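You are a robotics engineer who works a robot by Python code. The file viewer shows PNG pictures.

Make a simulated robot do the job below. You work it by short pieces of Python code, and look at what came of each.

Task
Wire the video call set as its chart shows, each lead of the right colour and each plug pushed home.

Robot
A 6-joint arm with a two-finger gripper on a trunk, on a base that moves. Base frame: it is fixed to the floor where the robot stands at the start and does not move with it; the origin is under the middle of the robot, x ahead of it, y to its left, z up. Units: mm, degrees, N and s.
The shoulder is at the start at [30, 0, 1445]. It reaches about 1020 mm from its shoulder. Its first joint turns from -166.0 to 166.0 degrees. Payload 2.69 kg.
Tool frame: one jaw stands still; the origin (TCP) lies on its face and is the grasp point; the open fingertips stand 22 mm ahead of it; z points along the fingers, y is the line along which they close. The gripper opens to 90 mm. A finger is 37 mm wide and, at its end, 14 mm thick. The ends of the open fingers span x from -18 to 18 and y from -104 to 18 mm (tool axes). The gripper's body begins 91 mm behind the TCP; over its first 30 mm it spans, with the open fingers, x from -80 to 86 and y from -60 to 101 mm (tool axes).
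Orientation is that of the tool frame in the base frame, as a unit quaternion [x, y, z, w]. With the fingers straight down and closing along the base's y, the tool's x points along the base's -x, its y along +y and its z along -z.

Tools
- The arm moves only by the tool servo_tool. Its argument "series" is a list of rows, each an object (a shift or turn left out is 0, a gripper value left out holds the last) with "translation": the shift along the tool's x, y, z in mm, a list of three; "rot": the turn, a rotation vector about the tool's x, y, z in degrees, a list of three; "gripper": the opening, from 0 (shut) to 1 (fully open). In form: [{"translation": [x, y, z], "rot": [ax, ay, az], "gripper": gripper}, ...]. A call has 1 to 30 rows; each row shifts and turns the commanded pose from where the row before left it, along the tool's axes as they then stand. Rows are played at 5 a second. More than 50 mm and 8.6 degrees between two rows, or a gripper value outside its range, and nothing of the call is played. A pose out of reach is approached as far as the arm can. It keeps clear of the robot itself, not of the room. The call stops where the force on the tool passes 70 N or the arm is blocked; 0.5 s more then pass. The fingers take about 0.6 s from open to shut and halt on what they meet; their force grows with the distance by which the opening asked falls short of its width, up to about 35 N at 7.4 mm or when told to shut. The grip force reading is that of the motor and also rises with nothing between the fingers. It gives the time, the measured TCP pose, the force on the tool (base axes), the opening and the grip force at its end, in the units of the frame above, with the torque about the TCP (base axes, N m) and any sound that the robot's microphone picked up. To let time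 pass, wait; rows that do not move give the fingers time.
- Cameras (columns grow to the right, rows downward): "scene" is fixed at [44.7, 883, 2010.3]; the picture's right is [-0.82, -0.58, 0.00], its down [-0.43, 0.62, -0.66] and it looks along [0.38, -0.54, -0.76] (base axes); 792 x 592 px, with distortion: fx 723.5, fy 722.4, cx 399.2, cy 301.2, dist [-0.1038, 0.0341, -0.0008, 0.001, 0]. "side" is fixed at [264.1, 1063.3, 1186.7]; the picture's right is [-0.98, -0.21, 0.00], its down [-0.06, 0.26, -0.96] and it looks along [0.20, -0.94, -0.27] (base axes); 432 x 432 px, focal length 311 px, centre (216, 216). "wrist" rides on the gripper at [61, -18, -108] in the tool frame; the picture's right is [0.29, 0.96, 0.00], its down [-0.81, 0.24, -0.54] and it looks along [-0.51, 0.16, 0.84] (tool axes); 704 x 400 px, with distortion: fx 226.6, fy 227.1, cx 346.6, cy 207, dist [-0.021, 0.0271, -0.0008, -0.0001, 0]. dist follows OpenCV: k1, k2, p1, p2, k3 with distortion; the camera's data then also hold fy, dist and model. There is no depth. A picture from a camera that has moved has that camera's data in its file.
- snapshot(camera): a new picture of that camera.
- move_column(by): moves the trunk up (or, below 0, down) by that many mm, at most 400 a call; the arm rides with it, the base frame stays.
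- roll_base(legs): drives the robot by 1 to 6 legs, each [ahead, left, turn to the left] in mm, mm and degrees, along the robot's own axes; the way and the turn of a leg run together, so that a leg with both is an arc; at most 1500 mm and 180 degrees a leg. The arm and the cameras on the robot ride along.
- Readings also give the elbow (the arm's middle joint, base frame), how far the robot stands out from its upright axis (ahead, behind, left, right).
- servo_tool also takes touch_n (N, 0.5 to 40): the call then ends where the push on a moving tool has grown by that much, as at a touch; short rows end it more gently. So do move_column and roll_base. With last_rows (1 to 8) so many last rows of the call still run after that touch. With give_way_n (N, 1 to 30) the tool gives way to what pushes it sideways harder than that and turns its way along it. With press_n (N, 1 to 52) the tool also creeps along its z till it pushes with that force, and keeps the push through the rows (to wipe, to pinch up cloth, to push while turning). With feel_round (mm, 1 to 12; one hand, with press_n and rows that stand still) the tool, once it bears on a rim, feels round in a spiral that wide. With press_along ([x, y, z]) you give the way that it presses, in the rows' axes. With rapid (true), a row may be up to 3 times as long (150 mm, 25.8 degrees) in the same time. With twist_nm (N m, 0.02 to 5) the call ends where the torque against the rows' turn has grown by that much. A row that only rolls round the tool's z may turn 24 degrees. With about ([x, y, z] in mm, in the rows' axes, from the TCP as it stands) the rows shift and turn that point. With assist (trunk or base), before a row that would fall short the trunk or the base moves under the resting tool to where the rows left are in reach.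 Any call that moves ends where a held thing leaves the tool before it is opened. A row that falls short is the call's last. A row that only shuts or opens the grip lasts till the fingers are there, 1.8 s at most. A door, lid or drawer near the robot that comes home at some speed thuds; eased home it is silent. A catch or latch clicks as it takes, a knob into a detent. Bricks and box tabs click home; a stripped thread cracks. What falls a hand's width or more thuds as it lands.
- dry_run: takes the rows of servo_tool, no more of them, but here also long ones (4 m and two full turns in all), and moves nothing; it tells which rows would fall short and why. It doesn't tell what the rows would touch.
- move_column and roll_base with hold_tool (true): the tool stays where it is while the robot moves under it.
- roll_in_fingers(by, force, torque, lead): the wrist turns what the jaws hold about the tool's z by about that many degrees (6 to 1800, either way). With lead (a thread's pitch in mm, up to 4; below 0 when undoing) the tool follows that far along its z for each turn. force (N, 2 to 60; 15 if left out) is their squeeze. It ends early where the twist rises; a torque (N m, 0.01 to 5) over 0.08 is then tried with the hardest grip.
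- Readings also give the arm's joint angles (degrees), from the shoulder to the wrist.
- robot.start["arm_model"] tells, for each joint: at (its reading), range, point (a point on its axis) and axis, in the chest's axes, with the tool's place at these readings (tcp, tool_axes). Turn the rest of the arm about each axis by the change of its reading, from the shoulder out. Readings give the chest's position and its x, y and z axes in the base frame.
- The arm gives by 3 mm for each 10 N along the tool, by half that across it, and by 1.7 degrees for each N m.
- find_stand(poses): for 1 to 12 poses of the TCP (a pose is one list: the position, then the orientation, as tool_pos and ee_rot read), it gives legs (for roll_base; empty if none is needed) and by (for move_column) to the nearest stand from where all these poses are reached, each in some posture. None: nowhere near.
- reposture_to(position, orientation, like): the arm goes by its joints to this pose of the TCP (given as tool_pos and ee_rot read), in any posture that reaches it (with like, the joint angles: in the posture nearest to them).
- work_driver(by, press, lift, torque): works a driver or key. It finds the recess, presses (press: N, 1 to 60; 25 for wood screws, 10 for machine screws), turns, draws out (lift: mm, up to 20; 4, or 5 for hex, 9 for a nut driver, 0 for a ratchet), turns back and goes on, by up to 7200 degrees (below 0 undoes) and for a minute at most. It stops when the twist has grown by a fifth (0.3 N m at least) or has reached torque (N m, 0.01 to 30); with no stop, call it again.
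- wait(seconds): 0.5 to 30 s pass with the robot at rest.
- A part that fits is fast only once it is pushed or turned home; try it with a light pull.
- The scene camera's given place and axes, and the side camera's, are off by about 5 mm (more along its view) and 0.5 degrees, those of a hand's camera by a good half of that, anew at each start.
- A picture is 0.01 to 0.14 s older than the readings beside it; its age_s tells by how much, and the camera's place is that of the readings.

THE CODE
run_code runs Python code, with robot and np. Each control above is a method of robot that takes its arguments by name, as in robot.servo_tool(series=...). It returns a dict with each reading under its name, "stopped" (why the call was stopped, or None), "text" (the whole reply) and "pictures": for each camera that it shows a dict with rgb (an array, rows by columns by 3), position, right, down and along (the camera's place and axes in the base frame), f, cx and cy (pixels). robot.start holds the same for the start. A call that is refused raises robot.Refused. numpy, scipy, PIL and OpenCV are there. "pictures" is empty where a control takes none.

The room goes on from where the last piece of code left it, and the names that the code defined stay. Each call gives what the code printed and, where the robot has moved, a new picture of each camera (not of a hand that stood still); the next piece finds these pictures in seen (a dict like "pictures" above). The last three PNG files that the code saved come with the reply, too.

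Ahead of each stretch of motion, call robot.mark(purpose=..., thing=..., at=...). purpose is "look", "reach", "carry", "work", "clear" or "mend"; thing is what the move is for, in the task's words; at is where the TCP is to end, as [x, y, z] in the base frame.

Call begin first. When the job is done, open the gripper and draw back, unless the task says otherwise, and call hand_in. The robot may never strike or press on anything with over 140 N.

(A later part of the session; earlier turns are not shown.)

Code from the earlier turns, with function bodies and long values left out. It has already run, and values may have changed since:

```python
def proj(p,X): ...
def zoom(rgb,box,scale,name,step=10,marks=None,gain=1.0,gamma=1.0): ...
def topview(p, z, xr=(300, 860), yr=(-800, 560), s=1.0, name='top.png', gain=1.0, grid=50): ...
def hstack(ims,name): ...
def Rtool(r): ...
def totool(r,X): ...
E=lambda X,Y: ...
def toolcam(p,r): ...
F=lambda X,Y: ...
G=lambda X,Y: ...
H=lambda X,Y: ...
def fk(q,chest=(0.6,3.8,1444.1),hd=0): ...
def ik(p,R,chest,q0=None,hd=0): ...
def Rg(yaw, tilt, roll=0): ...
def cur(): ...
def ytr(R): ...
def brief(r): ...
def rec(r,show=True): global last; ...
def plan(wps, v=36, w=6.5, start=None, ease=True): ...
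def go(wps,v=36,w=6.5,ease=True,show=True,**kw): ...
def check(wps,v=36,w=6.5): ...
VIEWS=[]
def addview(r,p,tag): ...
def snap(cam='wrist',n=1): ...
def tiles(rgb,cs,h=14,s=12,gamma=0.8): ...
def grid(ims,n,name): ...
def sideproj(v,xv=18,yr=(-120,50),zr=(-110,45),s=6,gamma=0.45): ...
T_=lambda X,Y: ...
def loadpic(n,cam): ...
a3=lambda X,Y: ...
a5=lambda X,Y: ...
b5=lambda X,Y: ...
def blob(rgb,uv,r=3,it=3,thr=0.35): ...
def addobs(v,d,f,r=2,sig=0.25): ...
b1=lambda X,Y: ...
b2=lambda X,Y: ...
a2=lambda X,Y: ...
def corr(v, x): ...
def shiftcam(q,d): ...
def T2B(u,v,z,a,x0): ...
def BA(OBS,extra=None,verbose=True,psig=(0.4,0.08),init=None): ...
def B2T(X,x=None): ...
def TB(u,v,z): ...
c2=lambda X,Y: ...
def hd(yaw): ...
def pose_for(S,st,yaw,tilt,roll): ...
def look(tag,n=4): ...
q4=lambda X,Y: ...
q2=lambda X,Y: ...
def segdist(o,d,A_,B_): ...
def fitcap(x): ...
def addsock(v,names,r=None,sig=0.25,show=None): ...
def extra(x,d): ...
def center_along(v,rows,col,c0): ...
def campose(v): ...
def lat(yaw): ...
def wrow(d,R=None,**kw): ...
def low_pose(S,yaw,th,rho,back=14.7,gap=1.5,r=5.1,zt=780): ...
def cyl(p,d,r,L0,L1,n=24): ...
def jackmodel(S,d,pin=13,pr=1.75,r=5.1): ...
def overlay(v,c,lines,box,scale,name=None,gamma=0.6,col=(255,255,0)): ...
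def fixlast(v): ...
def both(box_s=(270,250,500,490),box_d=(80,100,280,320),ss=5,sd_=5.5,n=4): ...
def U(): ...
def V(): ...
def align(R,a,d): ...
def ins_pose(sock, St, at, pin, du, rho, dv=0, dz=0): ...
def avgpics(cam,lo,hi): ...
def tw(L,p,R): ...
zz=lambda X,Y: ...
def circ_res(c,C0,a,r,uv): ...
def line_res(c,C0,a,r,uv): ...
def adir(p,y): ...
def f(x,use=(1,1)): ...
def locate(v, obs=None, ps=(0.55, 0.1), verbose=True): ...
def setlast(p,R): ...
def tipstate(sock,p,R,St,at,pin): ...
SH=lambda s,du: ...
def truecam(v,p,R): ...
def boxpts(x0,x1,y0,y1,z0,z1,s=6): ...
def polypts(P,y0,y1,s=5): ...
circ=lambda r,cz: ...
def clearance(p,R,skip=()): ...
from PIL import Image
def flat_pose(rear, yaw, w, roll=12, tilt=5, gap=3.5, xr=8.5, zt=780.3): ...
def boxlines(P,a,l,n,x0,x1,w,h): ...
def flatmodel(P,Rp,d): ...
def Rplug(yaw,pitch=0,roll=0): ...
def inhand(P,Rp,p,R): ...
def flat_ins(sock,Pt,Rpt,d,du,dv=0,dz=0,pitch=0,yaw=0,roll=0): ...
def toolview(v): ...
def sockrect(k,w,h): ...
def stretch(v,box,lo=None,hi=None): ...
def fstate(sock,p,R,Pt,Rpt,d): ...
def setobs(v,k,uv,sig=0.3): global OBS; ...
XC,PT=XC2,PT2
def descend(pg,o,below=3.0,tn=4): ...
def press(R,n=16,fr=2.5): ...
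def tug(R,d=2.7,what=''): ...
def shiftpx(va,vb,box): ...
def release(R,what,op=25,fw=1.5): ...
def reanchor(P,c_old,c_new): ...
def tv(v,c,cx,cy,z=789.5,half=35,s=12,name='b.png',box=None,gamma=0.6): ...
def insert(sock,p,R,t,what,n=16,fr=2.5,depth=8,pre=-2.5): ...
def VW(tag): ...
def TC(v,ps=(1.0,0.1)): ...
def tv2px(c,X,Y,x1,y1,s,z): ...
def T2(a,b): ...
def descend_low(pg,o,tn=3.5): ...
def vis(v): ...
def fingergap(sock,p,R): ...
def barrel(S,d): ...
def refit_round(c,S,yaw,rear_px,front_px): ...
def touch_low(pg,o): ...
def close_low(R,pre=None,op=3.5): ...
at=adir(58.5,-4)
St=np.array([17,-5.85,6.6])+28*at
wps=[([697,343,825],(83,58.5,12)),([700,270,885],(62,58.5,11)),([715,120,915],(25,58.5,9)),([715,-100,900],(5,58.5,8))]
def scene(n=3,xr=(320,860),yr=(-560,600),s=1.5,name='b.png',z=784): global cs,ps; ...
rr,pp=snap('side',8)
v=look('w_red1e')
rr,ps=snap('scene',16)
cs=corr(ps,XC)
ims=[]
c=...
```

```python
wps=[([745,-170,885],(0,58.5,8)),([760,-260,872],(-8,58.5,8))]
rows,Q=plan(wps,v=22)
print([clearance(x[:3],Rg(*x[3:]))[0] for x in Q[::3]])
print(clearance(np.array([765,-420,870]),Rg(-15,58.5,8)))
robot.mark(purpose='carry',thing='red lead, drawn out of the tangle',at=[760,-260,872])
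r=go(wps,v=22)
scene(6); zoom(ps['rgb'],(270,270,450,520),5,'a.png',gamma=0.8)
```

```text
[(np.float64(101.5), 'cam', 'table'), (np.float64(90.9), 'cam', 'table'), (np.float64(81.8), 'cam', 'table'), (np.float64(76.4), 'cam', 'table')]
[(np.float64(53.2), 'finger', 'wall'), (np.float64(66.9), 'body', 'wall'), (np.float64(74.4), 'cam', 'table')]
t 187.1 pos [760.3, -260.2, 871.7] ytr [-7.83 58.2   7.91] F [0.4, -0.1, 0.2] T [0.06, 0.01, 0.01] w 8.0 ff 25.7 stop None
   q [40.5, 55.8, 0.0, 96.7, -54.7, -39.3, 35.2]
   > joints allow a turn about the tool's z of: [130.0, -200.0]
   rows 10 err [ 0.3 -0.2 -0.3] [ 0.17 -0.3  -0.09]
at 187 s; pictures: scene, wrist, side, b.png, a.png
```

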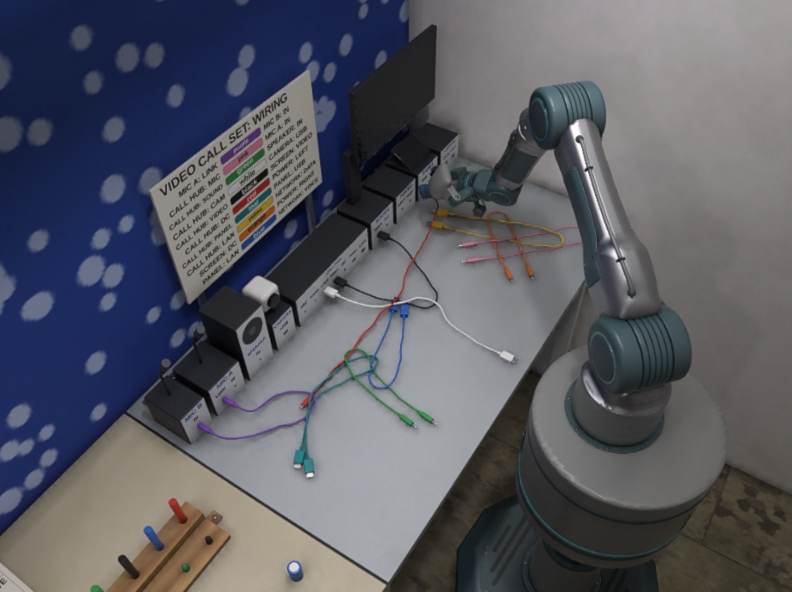

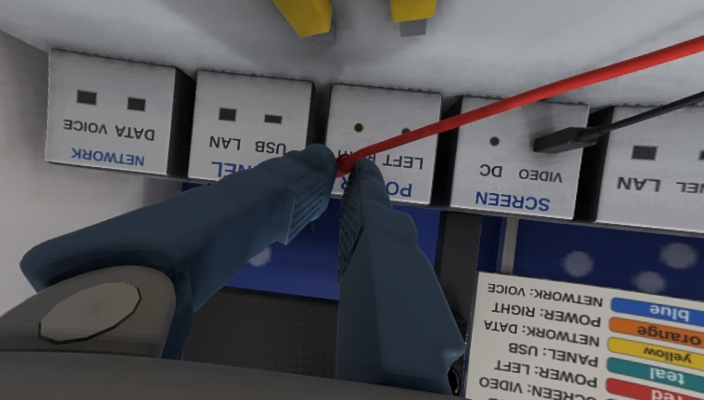

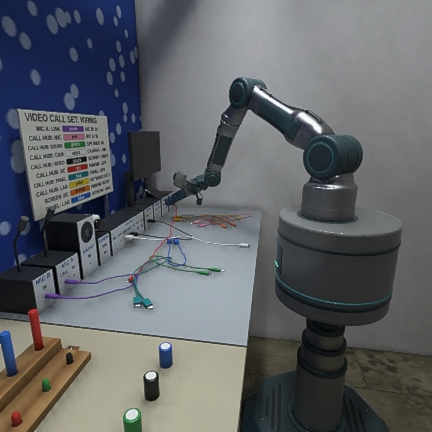

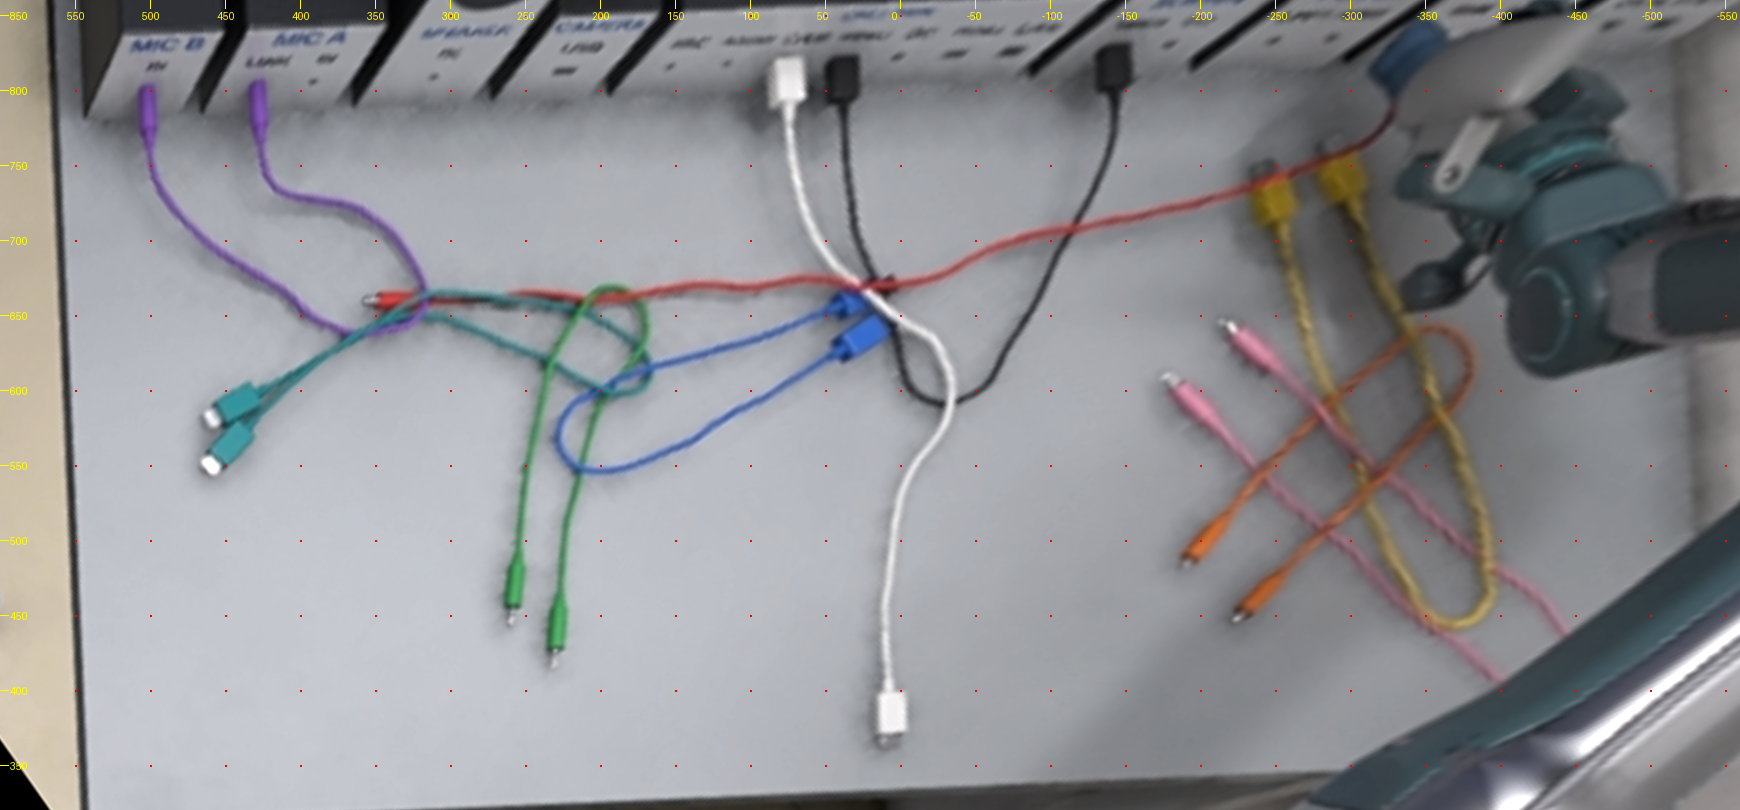

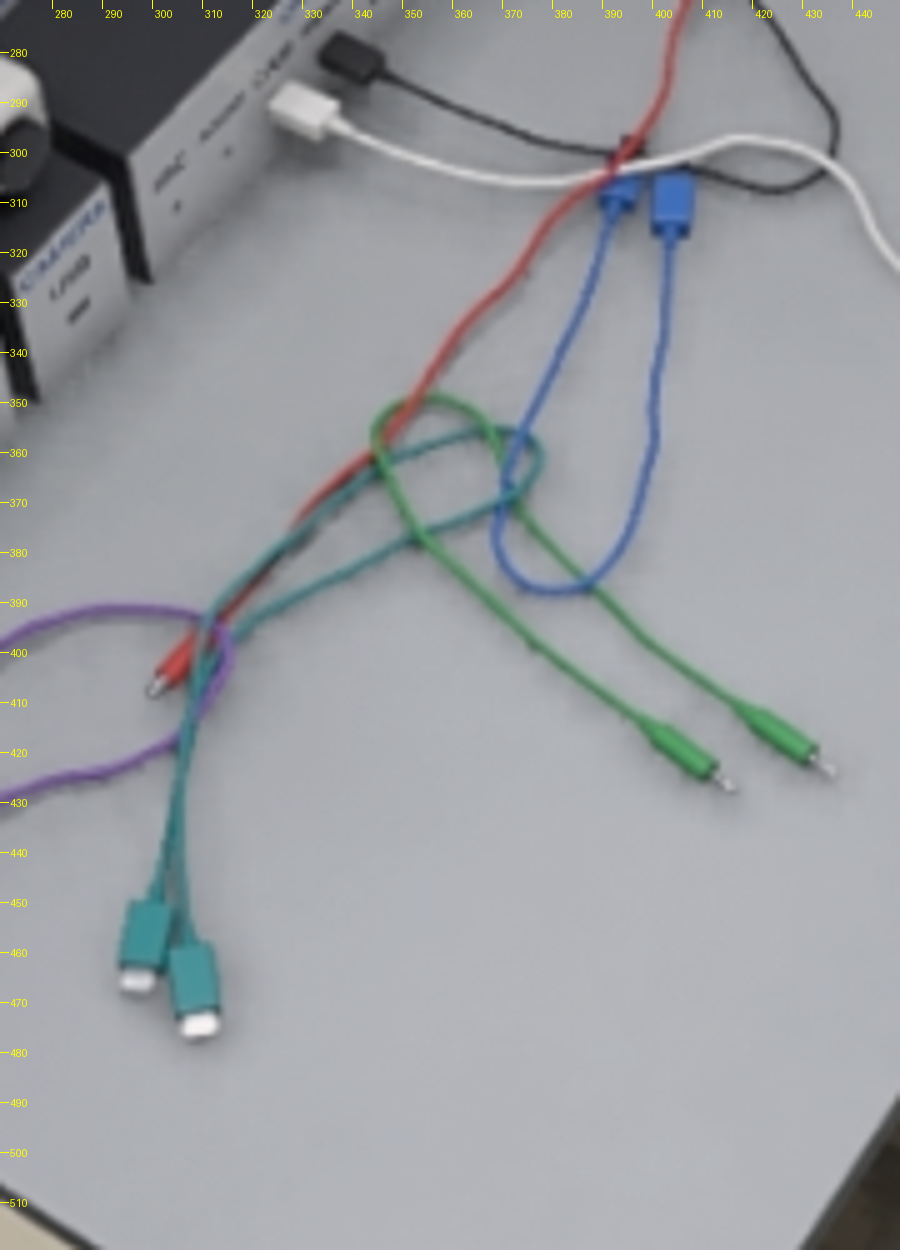

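```python
v=look('w_red1f'); print(vis(v))
robot.mark(purpose='carry',thing='red lead, drawn out of the tangle',at=[760,-335,862])
r=go([([760,-335,862],(-12,58.5,8))],v=8,ease=False,touch_n=3)
scene(6); zoom(ps['rgb'],(270,270,450,520),5,'a.png',gamma=0.8)
```

```text
{'hLAN': [645, 152], 'sVID': [545, 145], 'sDC': [495, 141], 'pL': [407, 132], 'pR': [360, 127], 'pUSB': [275, 118], 'pLAN': [230, 114], 'DATA': [139, 103], 'VOICE': [91, 97]}
t 191.0 pos [760.4, -334.7, 862.1] ytr [-12.21  58.98   8.11] F [0.4, -0.5, 0.5] T [0.02, -0.02, -0.01] w 8.0 ff 26.0 stop None
   q [44.7, 60.4, 0.0, 87.4, -59.3, -37.2, 41.6]
   > joints allow a turn about the tool's z of: [130.0, -210.0]
   rows 10 err [0.4 0.3 0.1] [-0.21  0.48  0.11]
at 192 s; pictures: scene, wrist, side, b.png, a.png
```

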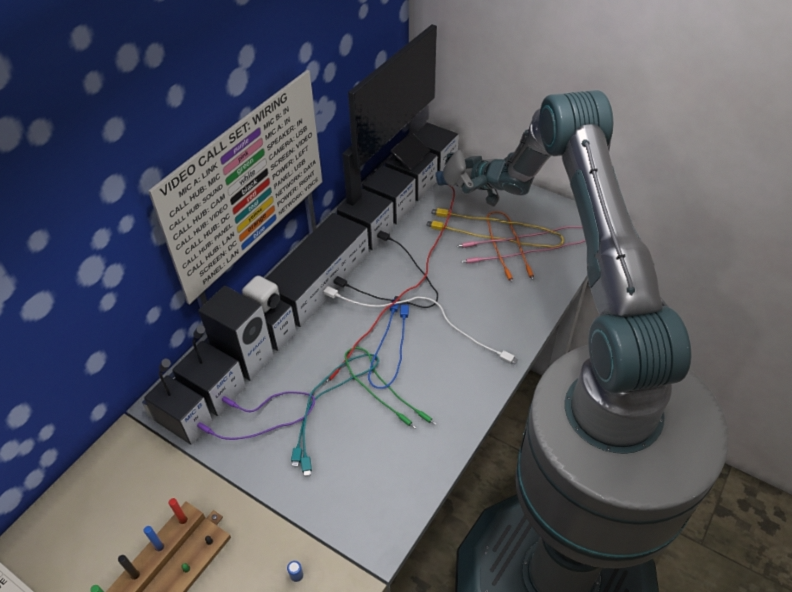

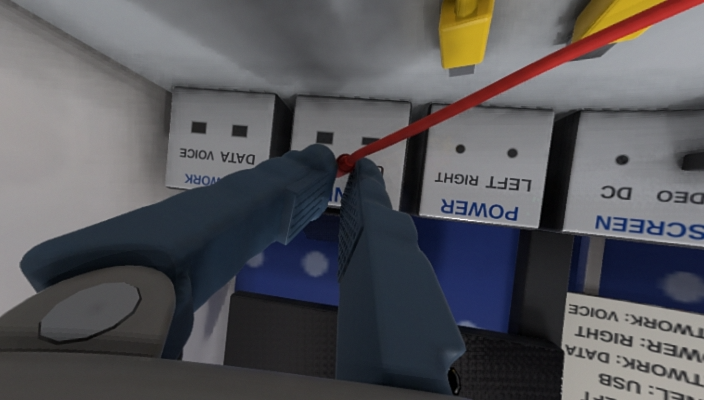

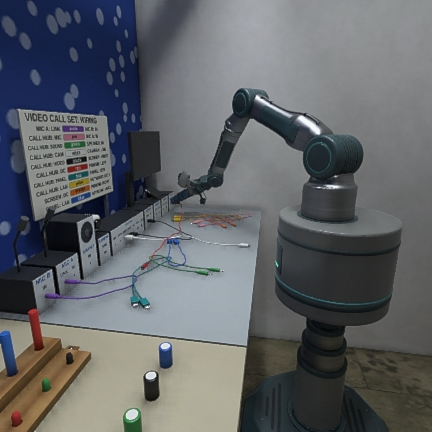

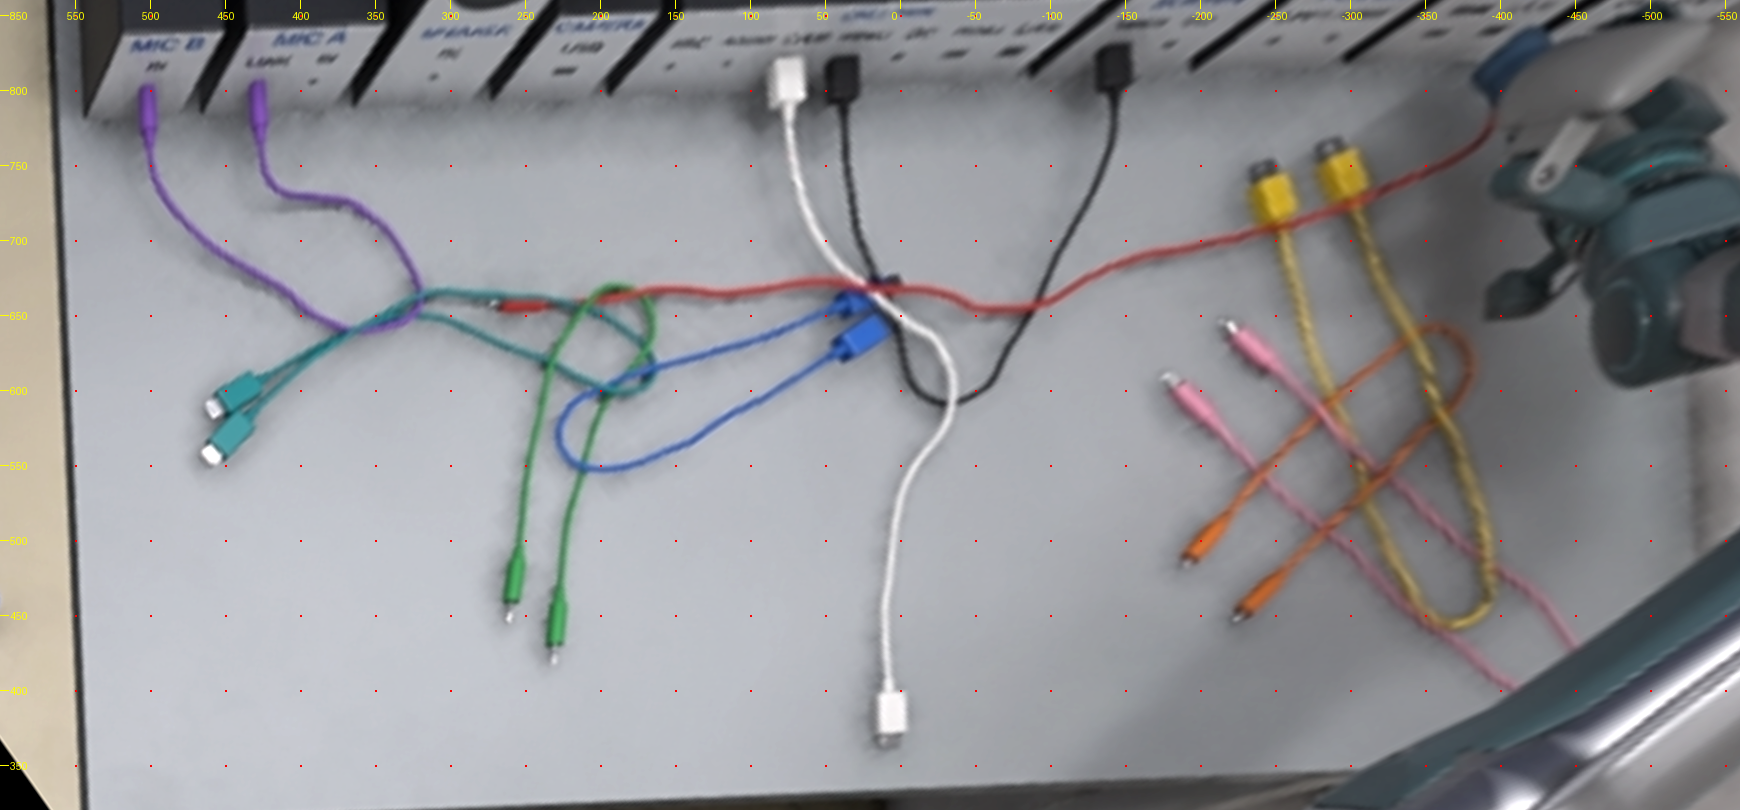

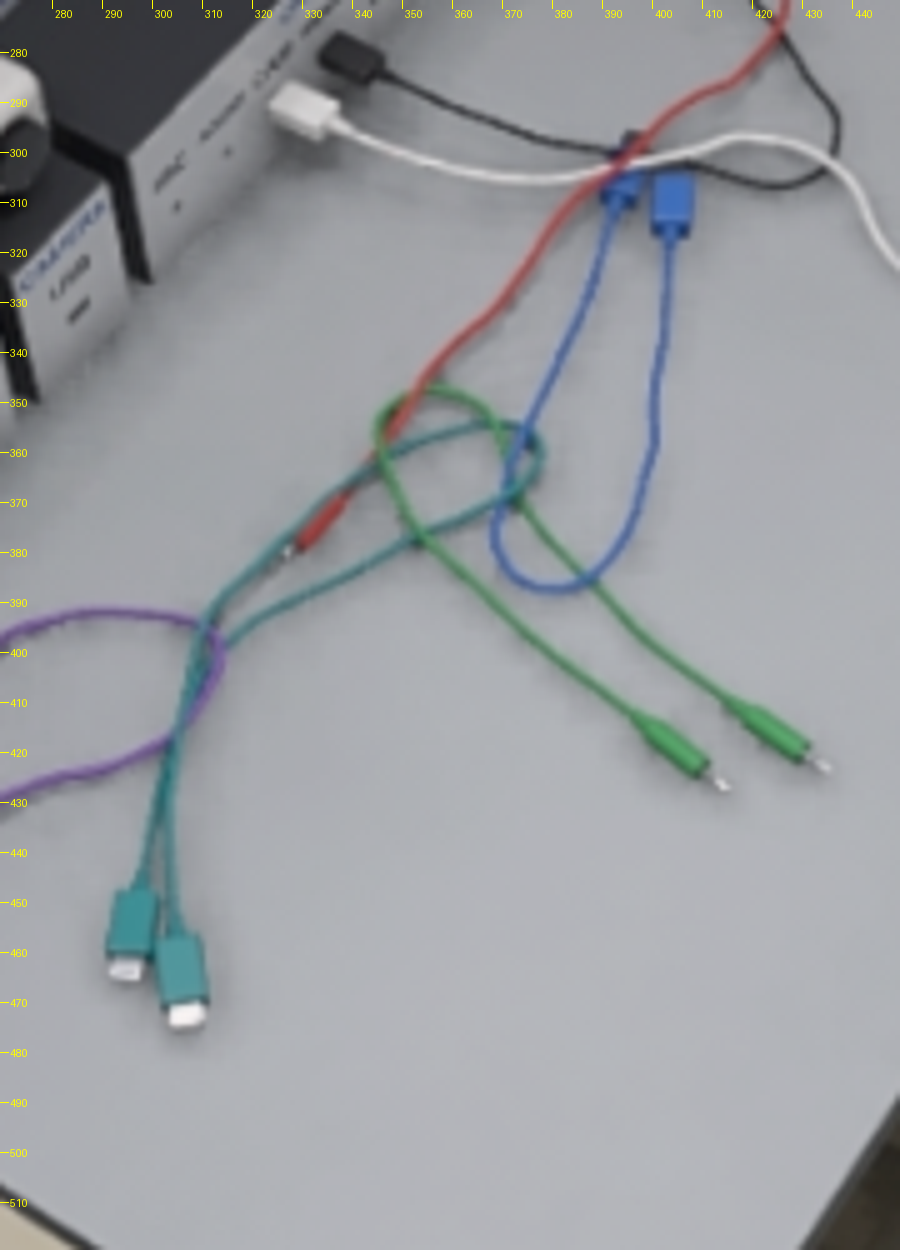

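```python
v=look('w_red1g'); 
wps=[([748,-442,905],(-20,58.5,8))]
print(clearance(np.array(wps[0][0]),Rg(*wps[0][1]))); check(wps)
robot.mark(purpose='carry',thing='red lead, drawn out of the tangle',at=wps[0][0])
r=go(wps,v=14)
scene(6); zoom(ps['rgb'],(270,270,450,520),5,'a.png',gamma=0.8)
```

```text
[(np.float64(35.3), 'finger', 'wall'), (np.float64(53.0), 'body', 'wall'), (np.float64(76.9), 'motor', 'wall')]
0 [ 759.04 -346.49  866.81  -13.06   58.93    8.1 ] [ 45.02  60.53   0.    86.69 -59.63 -36.65  42.35] 0.0
1 [ 756.31 -370.07  876.24  -14.78   58.82    8.07] [ 46.27  60.51   0.    84.41 -61.95 -35.22  45.62] 0.0
2 [ 753.59 -393.66  885.67  -16.49   58.72    8.05] [ 47.47  60.63   0.    81.9  -64.55 -33.79  49.22] 0.0
3 [ 750.86 -417.24  895.1   -18.2    58.61    8.03] [ 48.61  60.89   0.    79.15 -67.51 -32.38  53.22] 0.0
4 [ 748.82 -434.93  902.17  -19.49   58.53    8.01] [ 49.43  61.19   0.    76.92 -70.01 -31.34  56.51] 0.0
5 [ 748.  -442.   905.   -20.    58.5    8. ] [ 49.75  61.33   0.    75.98 -71.08 -30.93  57.91] 0.0
t 196.5 pos [747.7, -440.8, 905.3] ytr [-20.06  58.14   7.92] F [0.3, 0.0, -1.0] T [0.02, 0.01, 0.03] w 8.0 ff 26.0 stop None
   q [50.1, 61.2, 0.0, 75.4, -72.7, -30.7, 59.4]
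   > joints allow a turn about the tool's z of: [110.0, -230.0]
   rows 11 err [-0.3  1.2  0.3] [-0.06 -0.36 -0.08]
at 198 s; pictures: scene, wrist, side, b.png, a.png
```

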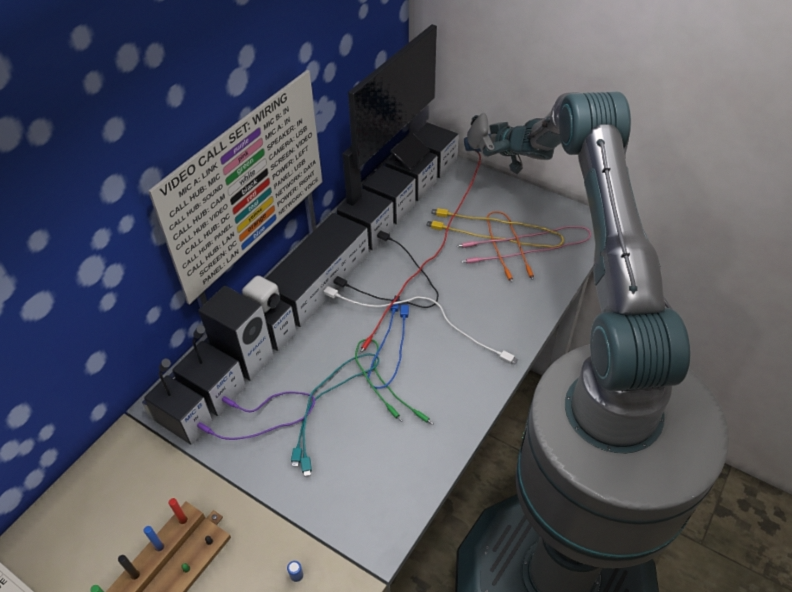

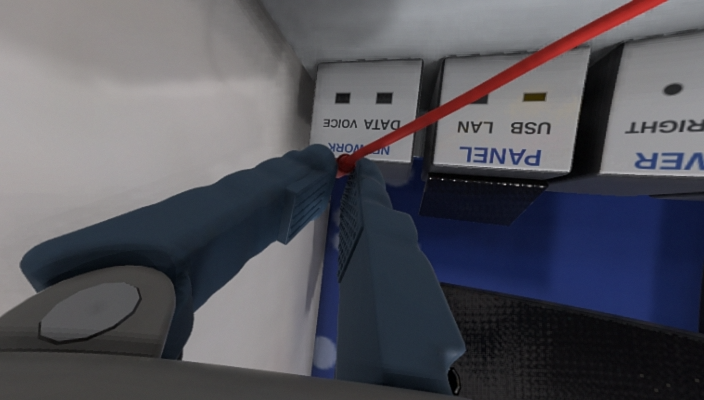

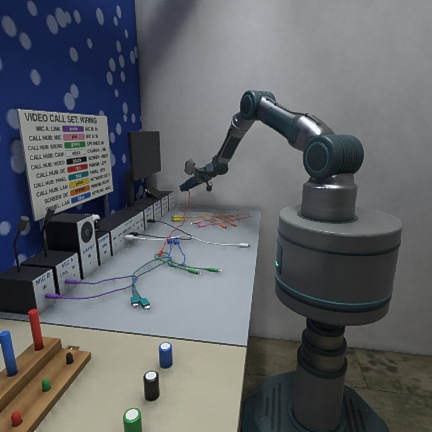

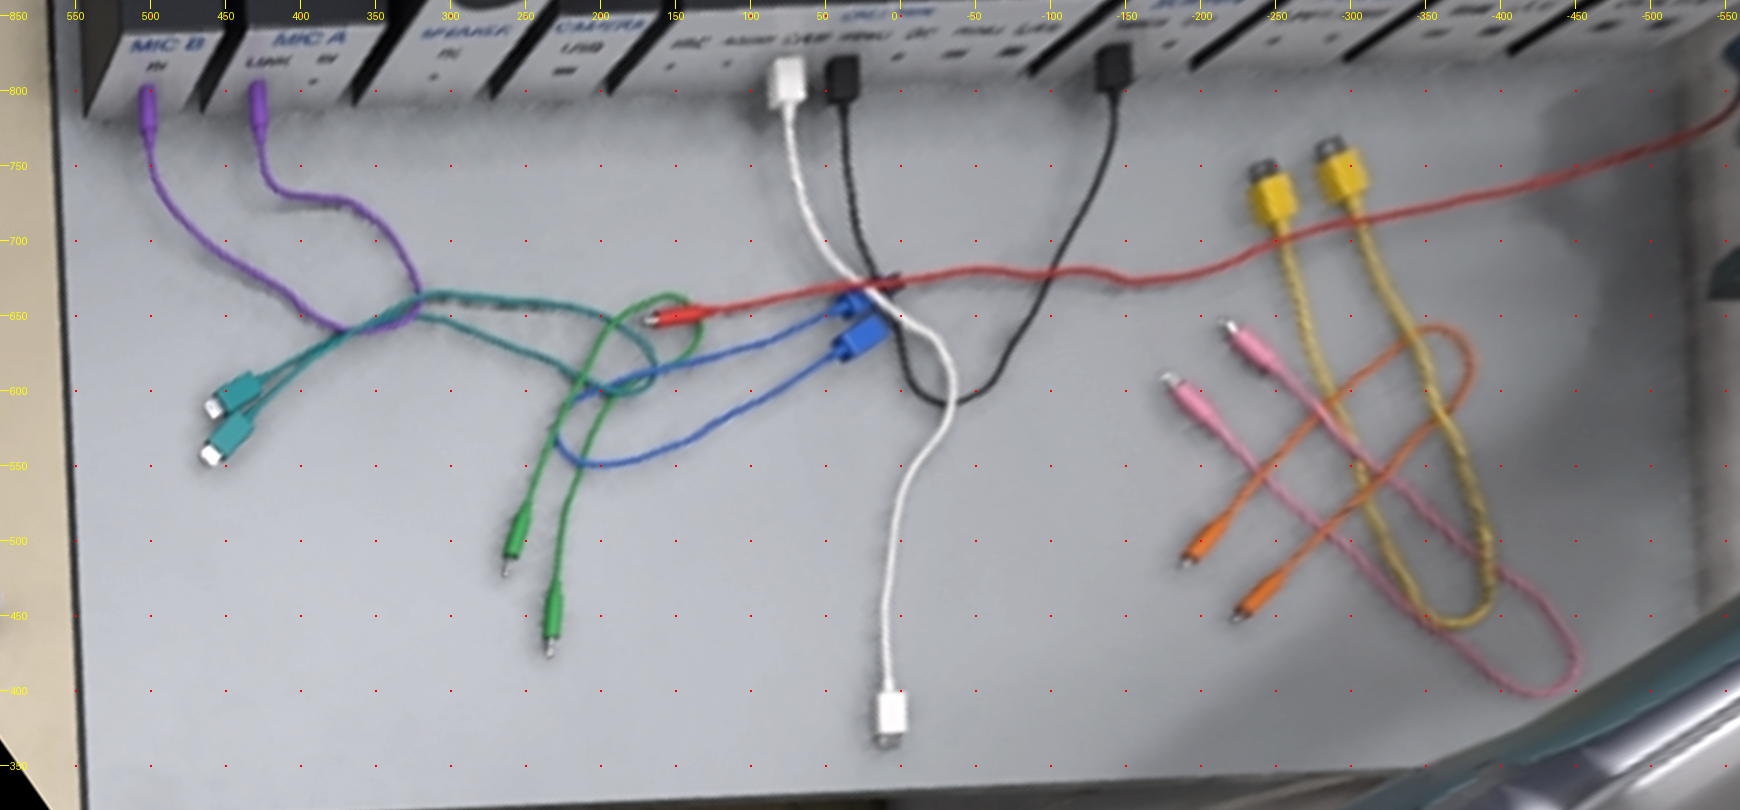

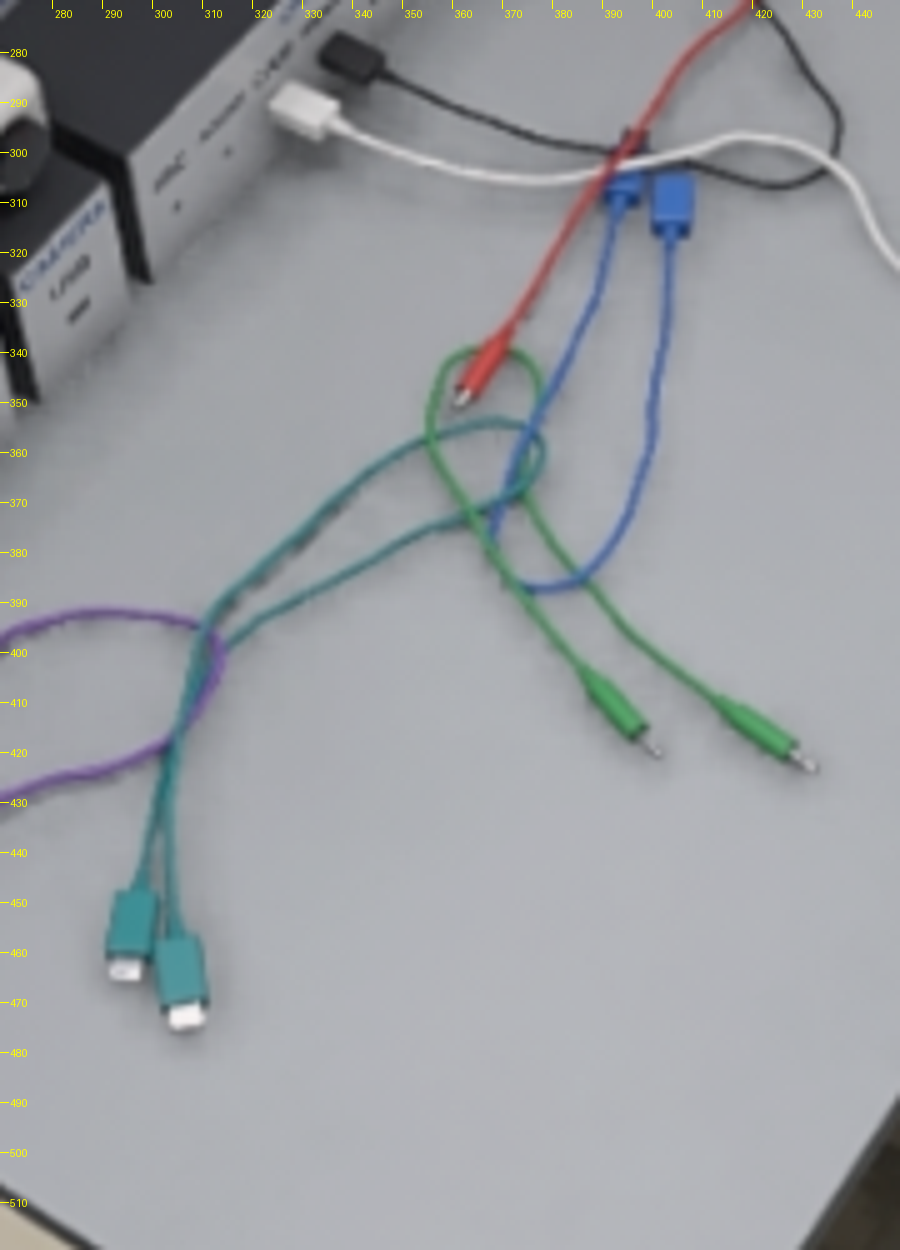

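```python
v=look('w_red1h'); 
wps=[([738,-436,1005],(-18,58.5,8))]
print(clearance(np.array(wps[0][0]),Rg(*wps[0][1]))); check(wps)
robot.mark(purpose='carry',thing='red lead, drawn out of the tangle',at=wps[0][0])
r=go(wps,v=22)
scene(6); zoom(ps['rgb'],(320,270,450,440),7,'a.png',gamma=0.8)
```

```text
[(np.float64(40.3), 'finger', 'wall'), (np.float64(56.4), 'body', 'wall'), (np.float64(81.2), 'flange', 'wall')]
0 [ 746.33 -440.12  919.34  -19.77   58.19    7.93] [ 49.71  59.6    0.    76.79 -73.22 -30.58  60.05] 0.0
1 [ 743.6  -438.77  947.43  -19.19   58.29    7.96] [ 49.97  56.67   0.    77.94 -76.82 -30.75  63.6 ] 0.0
2 [ 740.87 -437.42  975.51  -18.61   58.39    7.98] [ 50.23  53.87   0.    78.76 -80.69 -31.01  67.5 ] 0.0
3 [ 738.82 -436.41  996.57  -18.17   58.47    7.99] [ 50.43  51.86   0.    79.16 -83.73 -31.29  70.61] 0.0
4 [ 738.  -436.  1005.   -18.    58.5    8. ] [ 50.51  51.07   0.    79.27 -84.97 -31.43  71.9 ] 0.0
t 202.2 pos [737.8, -437.4, 1004.1] ytr [-17.66  58.4    7.94] F [0.4, 0.0, 0.6] T [-0.01, 0.01, -0.01] w 8.0 ff 26.2 stop None
   q [51.0, 51.3, 0.0, 78.2, -86.6, -31.8, 73.2]
   > joints allow a turn about the tool's z of: [100.0, -240.0]
   rows 7 err [-0.2 -1.4 -0.9] [ 0.34 -0.1  -0.06]
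at 202 s; pictures: scene, wrist, side, b.png, a.png
```

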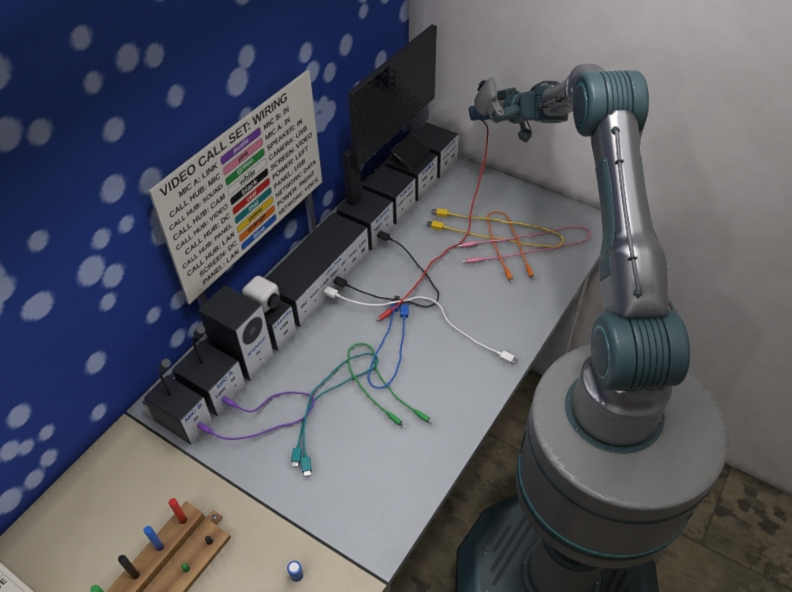

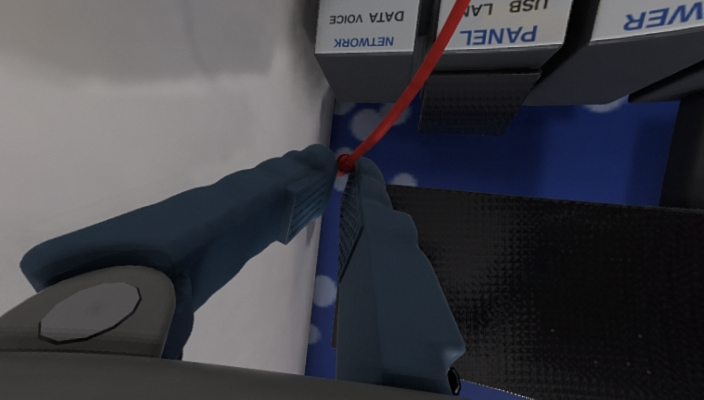

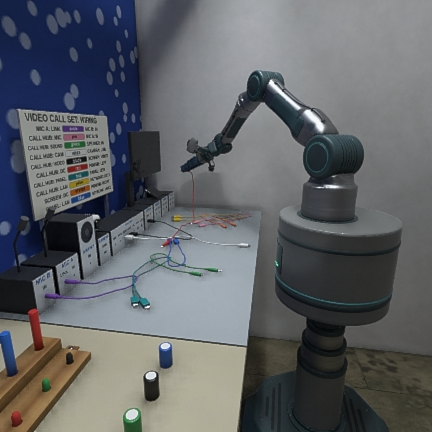

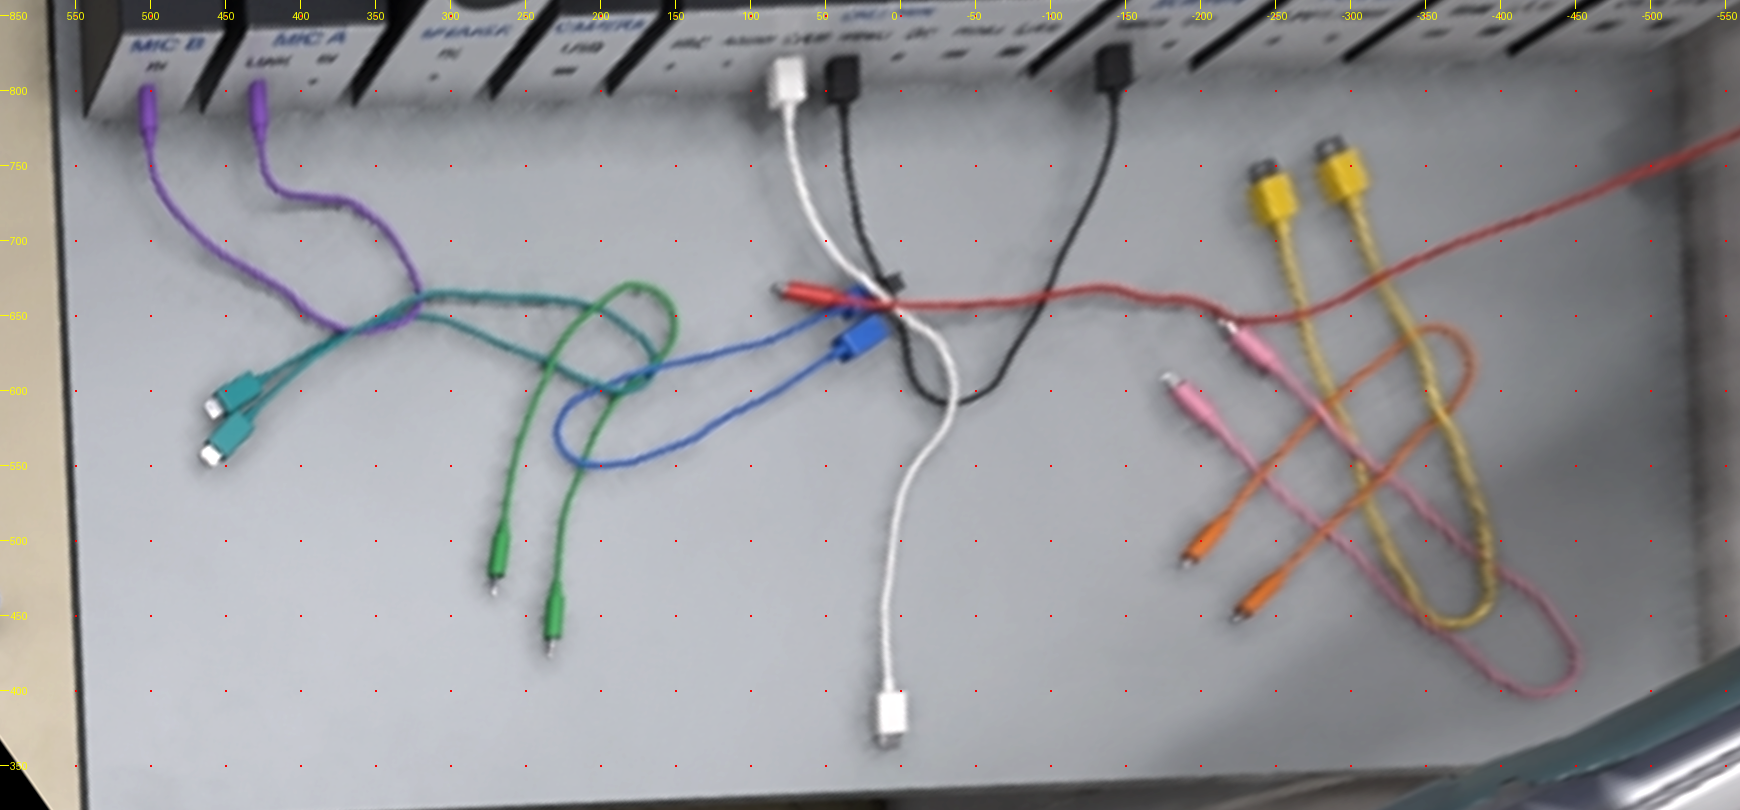

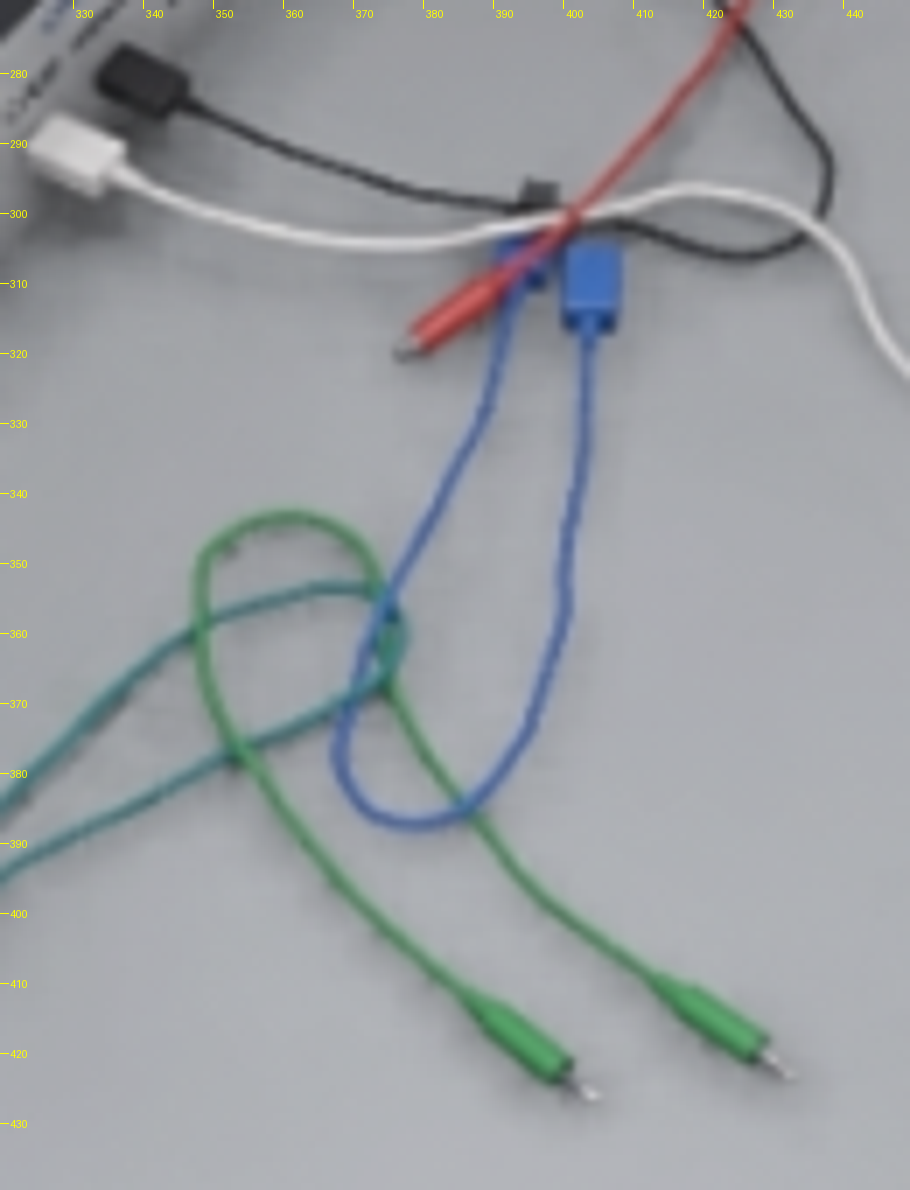

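```python
wps=[([722,-320,1085],(-12,58.5,8)),([728,-170,1105],(-3,58.5,8)),([755,-85,1020],(3,58.5,8))]
rows,Q=plan(wps); print([clearance(x[:3],Rg(*x[3:]))[0] for x in Q[::2]]); check(wps)
robot.mark(purpose='carry',thing='red lead, first plug, to POWER: LEFT',at=[772,-219,833])
r=go(wps,v=36)
scene(6); zoom(ps['rgb'],(340,130,520,350),5,'a.png',gamma=0.8)
```

```text
[(np.float64(50.1), 'finger', 'wall'), (np.float64(100.1), 'finger', 'wall'), (np.float64(159.9), 'finger', 'wall'), (np.float64(157.4), 'finger', 'screen'), (np.float64(152.3), 'finger', 'screen'), (np.float64(140.5), 'finger', 'screen'), (np.float64(124.9), 'finger', 'screen')]
0 [ 735.   -425.73 1016.08  -17.18   58.42    7.95] [ 50.32  49.13   0.    81.21 -85.59 -31.87  72.05] 0.0
1 [ 729.88 -401.21 1038.94  -16.08   58.45    7.97] [ 49.53  44.83   0.    85.8  -85.3  -32.14  71.51] 0.0
2 [ 725.65 -374.6  1059.5   -14.8    58.47    7.98] [ 48.54  40.75   0.    90.1  -85.12 -32.39  71.11] 0.0
3 [ 722.8  -345.27 1076.19  -13.32   58.49    8.  ] [ 47.25  37.01   0.    94.21 -84.65 -32.58  70.43] 0.0
4 [ 722.02 -313.09 1086.62  -11.63   58.5     8.  ] [ 45.55  33.85   0.    98.19 -83.38 -32.66  68.92] 0.0
5 [ 722.53 -279.85 1093.32   -9.77   58.5     8.  ] [ 43.6   31.16   0.   101.84 -81.82 -32.72  67.13] 0.0
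6 [ 723.58 -246.37 1098.66   -7.8    58.5     8.  ] [ 41.47  28.75   0.   105.14 -80.32 -32.75  65.49] 0.0
7 [ 725.13 -212.73 1102.65   -5.73   58.5     8.  ] [ 39.16  26.62   0.   108.09 -78.83 -32.72  63.91] 0.0
8 [ 727.28 -178.97 1104.87   -3.59   58.5     8.  ] [ 36.67  24.85   0.   110.72 -77.2  -32.66  62.27] 0.0
9 [ 731.53 -146.59 1098.22   -1.44   58.5     8.  ] [ 34.    24.31   0.   112.97 -74.11 -32.74  59.04] 0.0
10 [ 738.62 -121.65 1076.59    0.28   58.5     8.  ] [ 31.64  26.02   0.   114.47 -68.76 -33.36  53.23] 0.0
11 [ 746.46 -102.18 1049.99    1.69   58.5     8.  ] [ 29.66  28.77   0.   115.22 -63.31 -34.46  47.23] 0.0
12 [ 752.53  -89.66 1028.7     2.64   58.5     8.  ] [ 28.33  31.22   0.   115.37 -59.59 -35.52  43.06] 0.0
13 [ 755.   -85.  1020.     3.    58.5    8. ] [ 27.83  32.27   0.   115.34 -58.21 -35.98  41.51] 0.0
t 205.3 pos [756.0, -82.2, 1020.6] ytr [ 2.74 58.51  7.93] F [0.0, -0.8, -0.3] T [-0.01, 0.01, -0.03] w 8.0 ff 25.9 stop None
   q [28.2, 32.1, 0.0, 115.0, -58.4, -35.9, 41.8]
   > joints allow a turn about the tool's z of: [130.0, -210.0]
   rows 14 err [1.  2.8 0.6] [-0.26  0.01 -0.07]
at 205 s; pictures: scene, wrist, side, b.png, a.png
```

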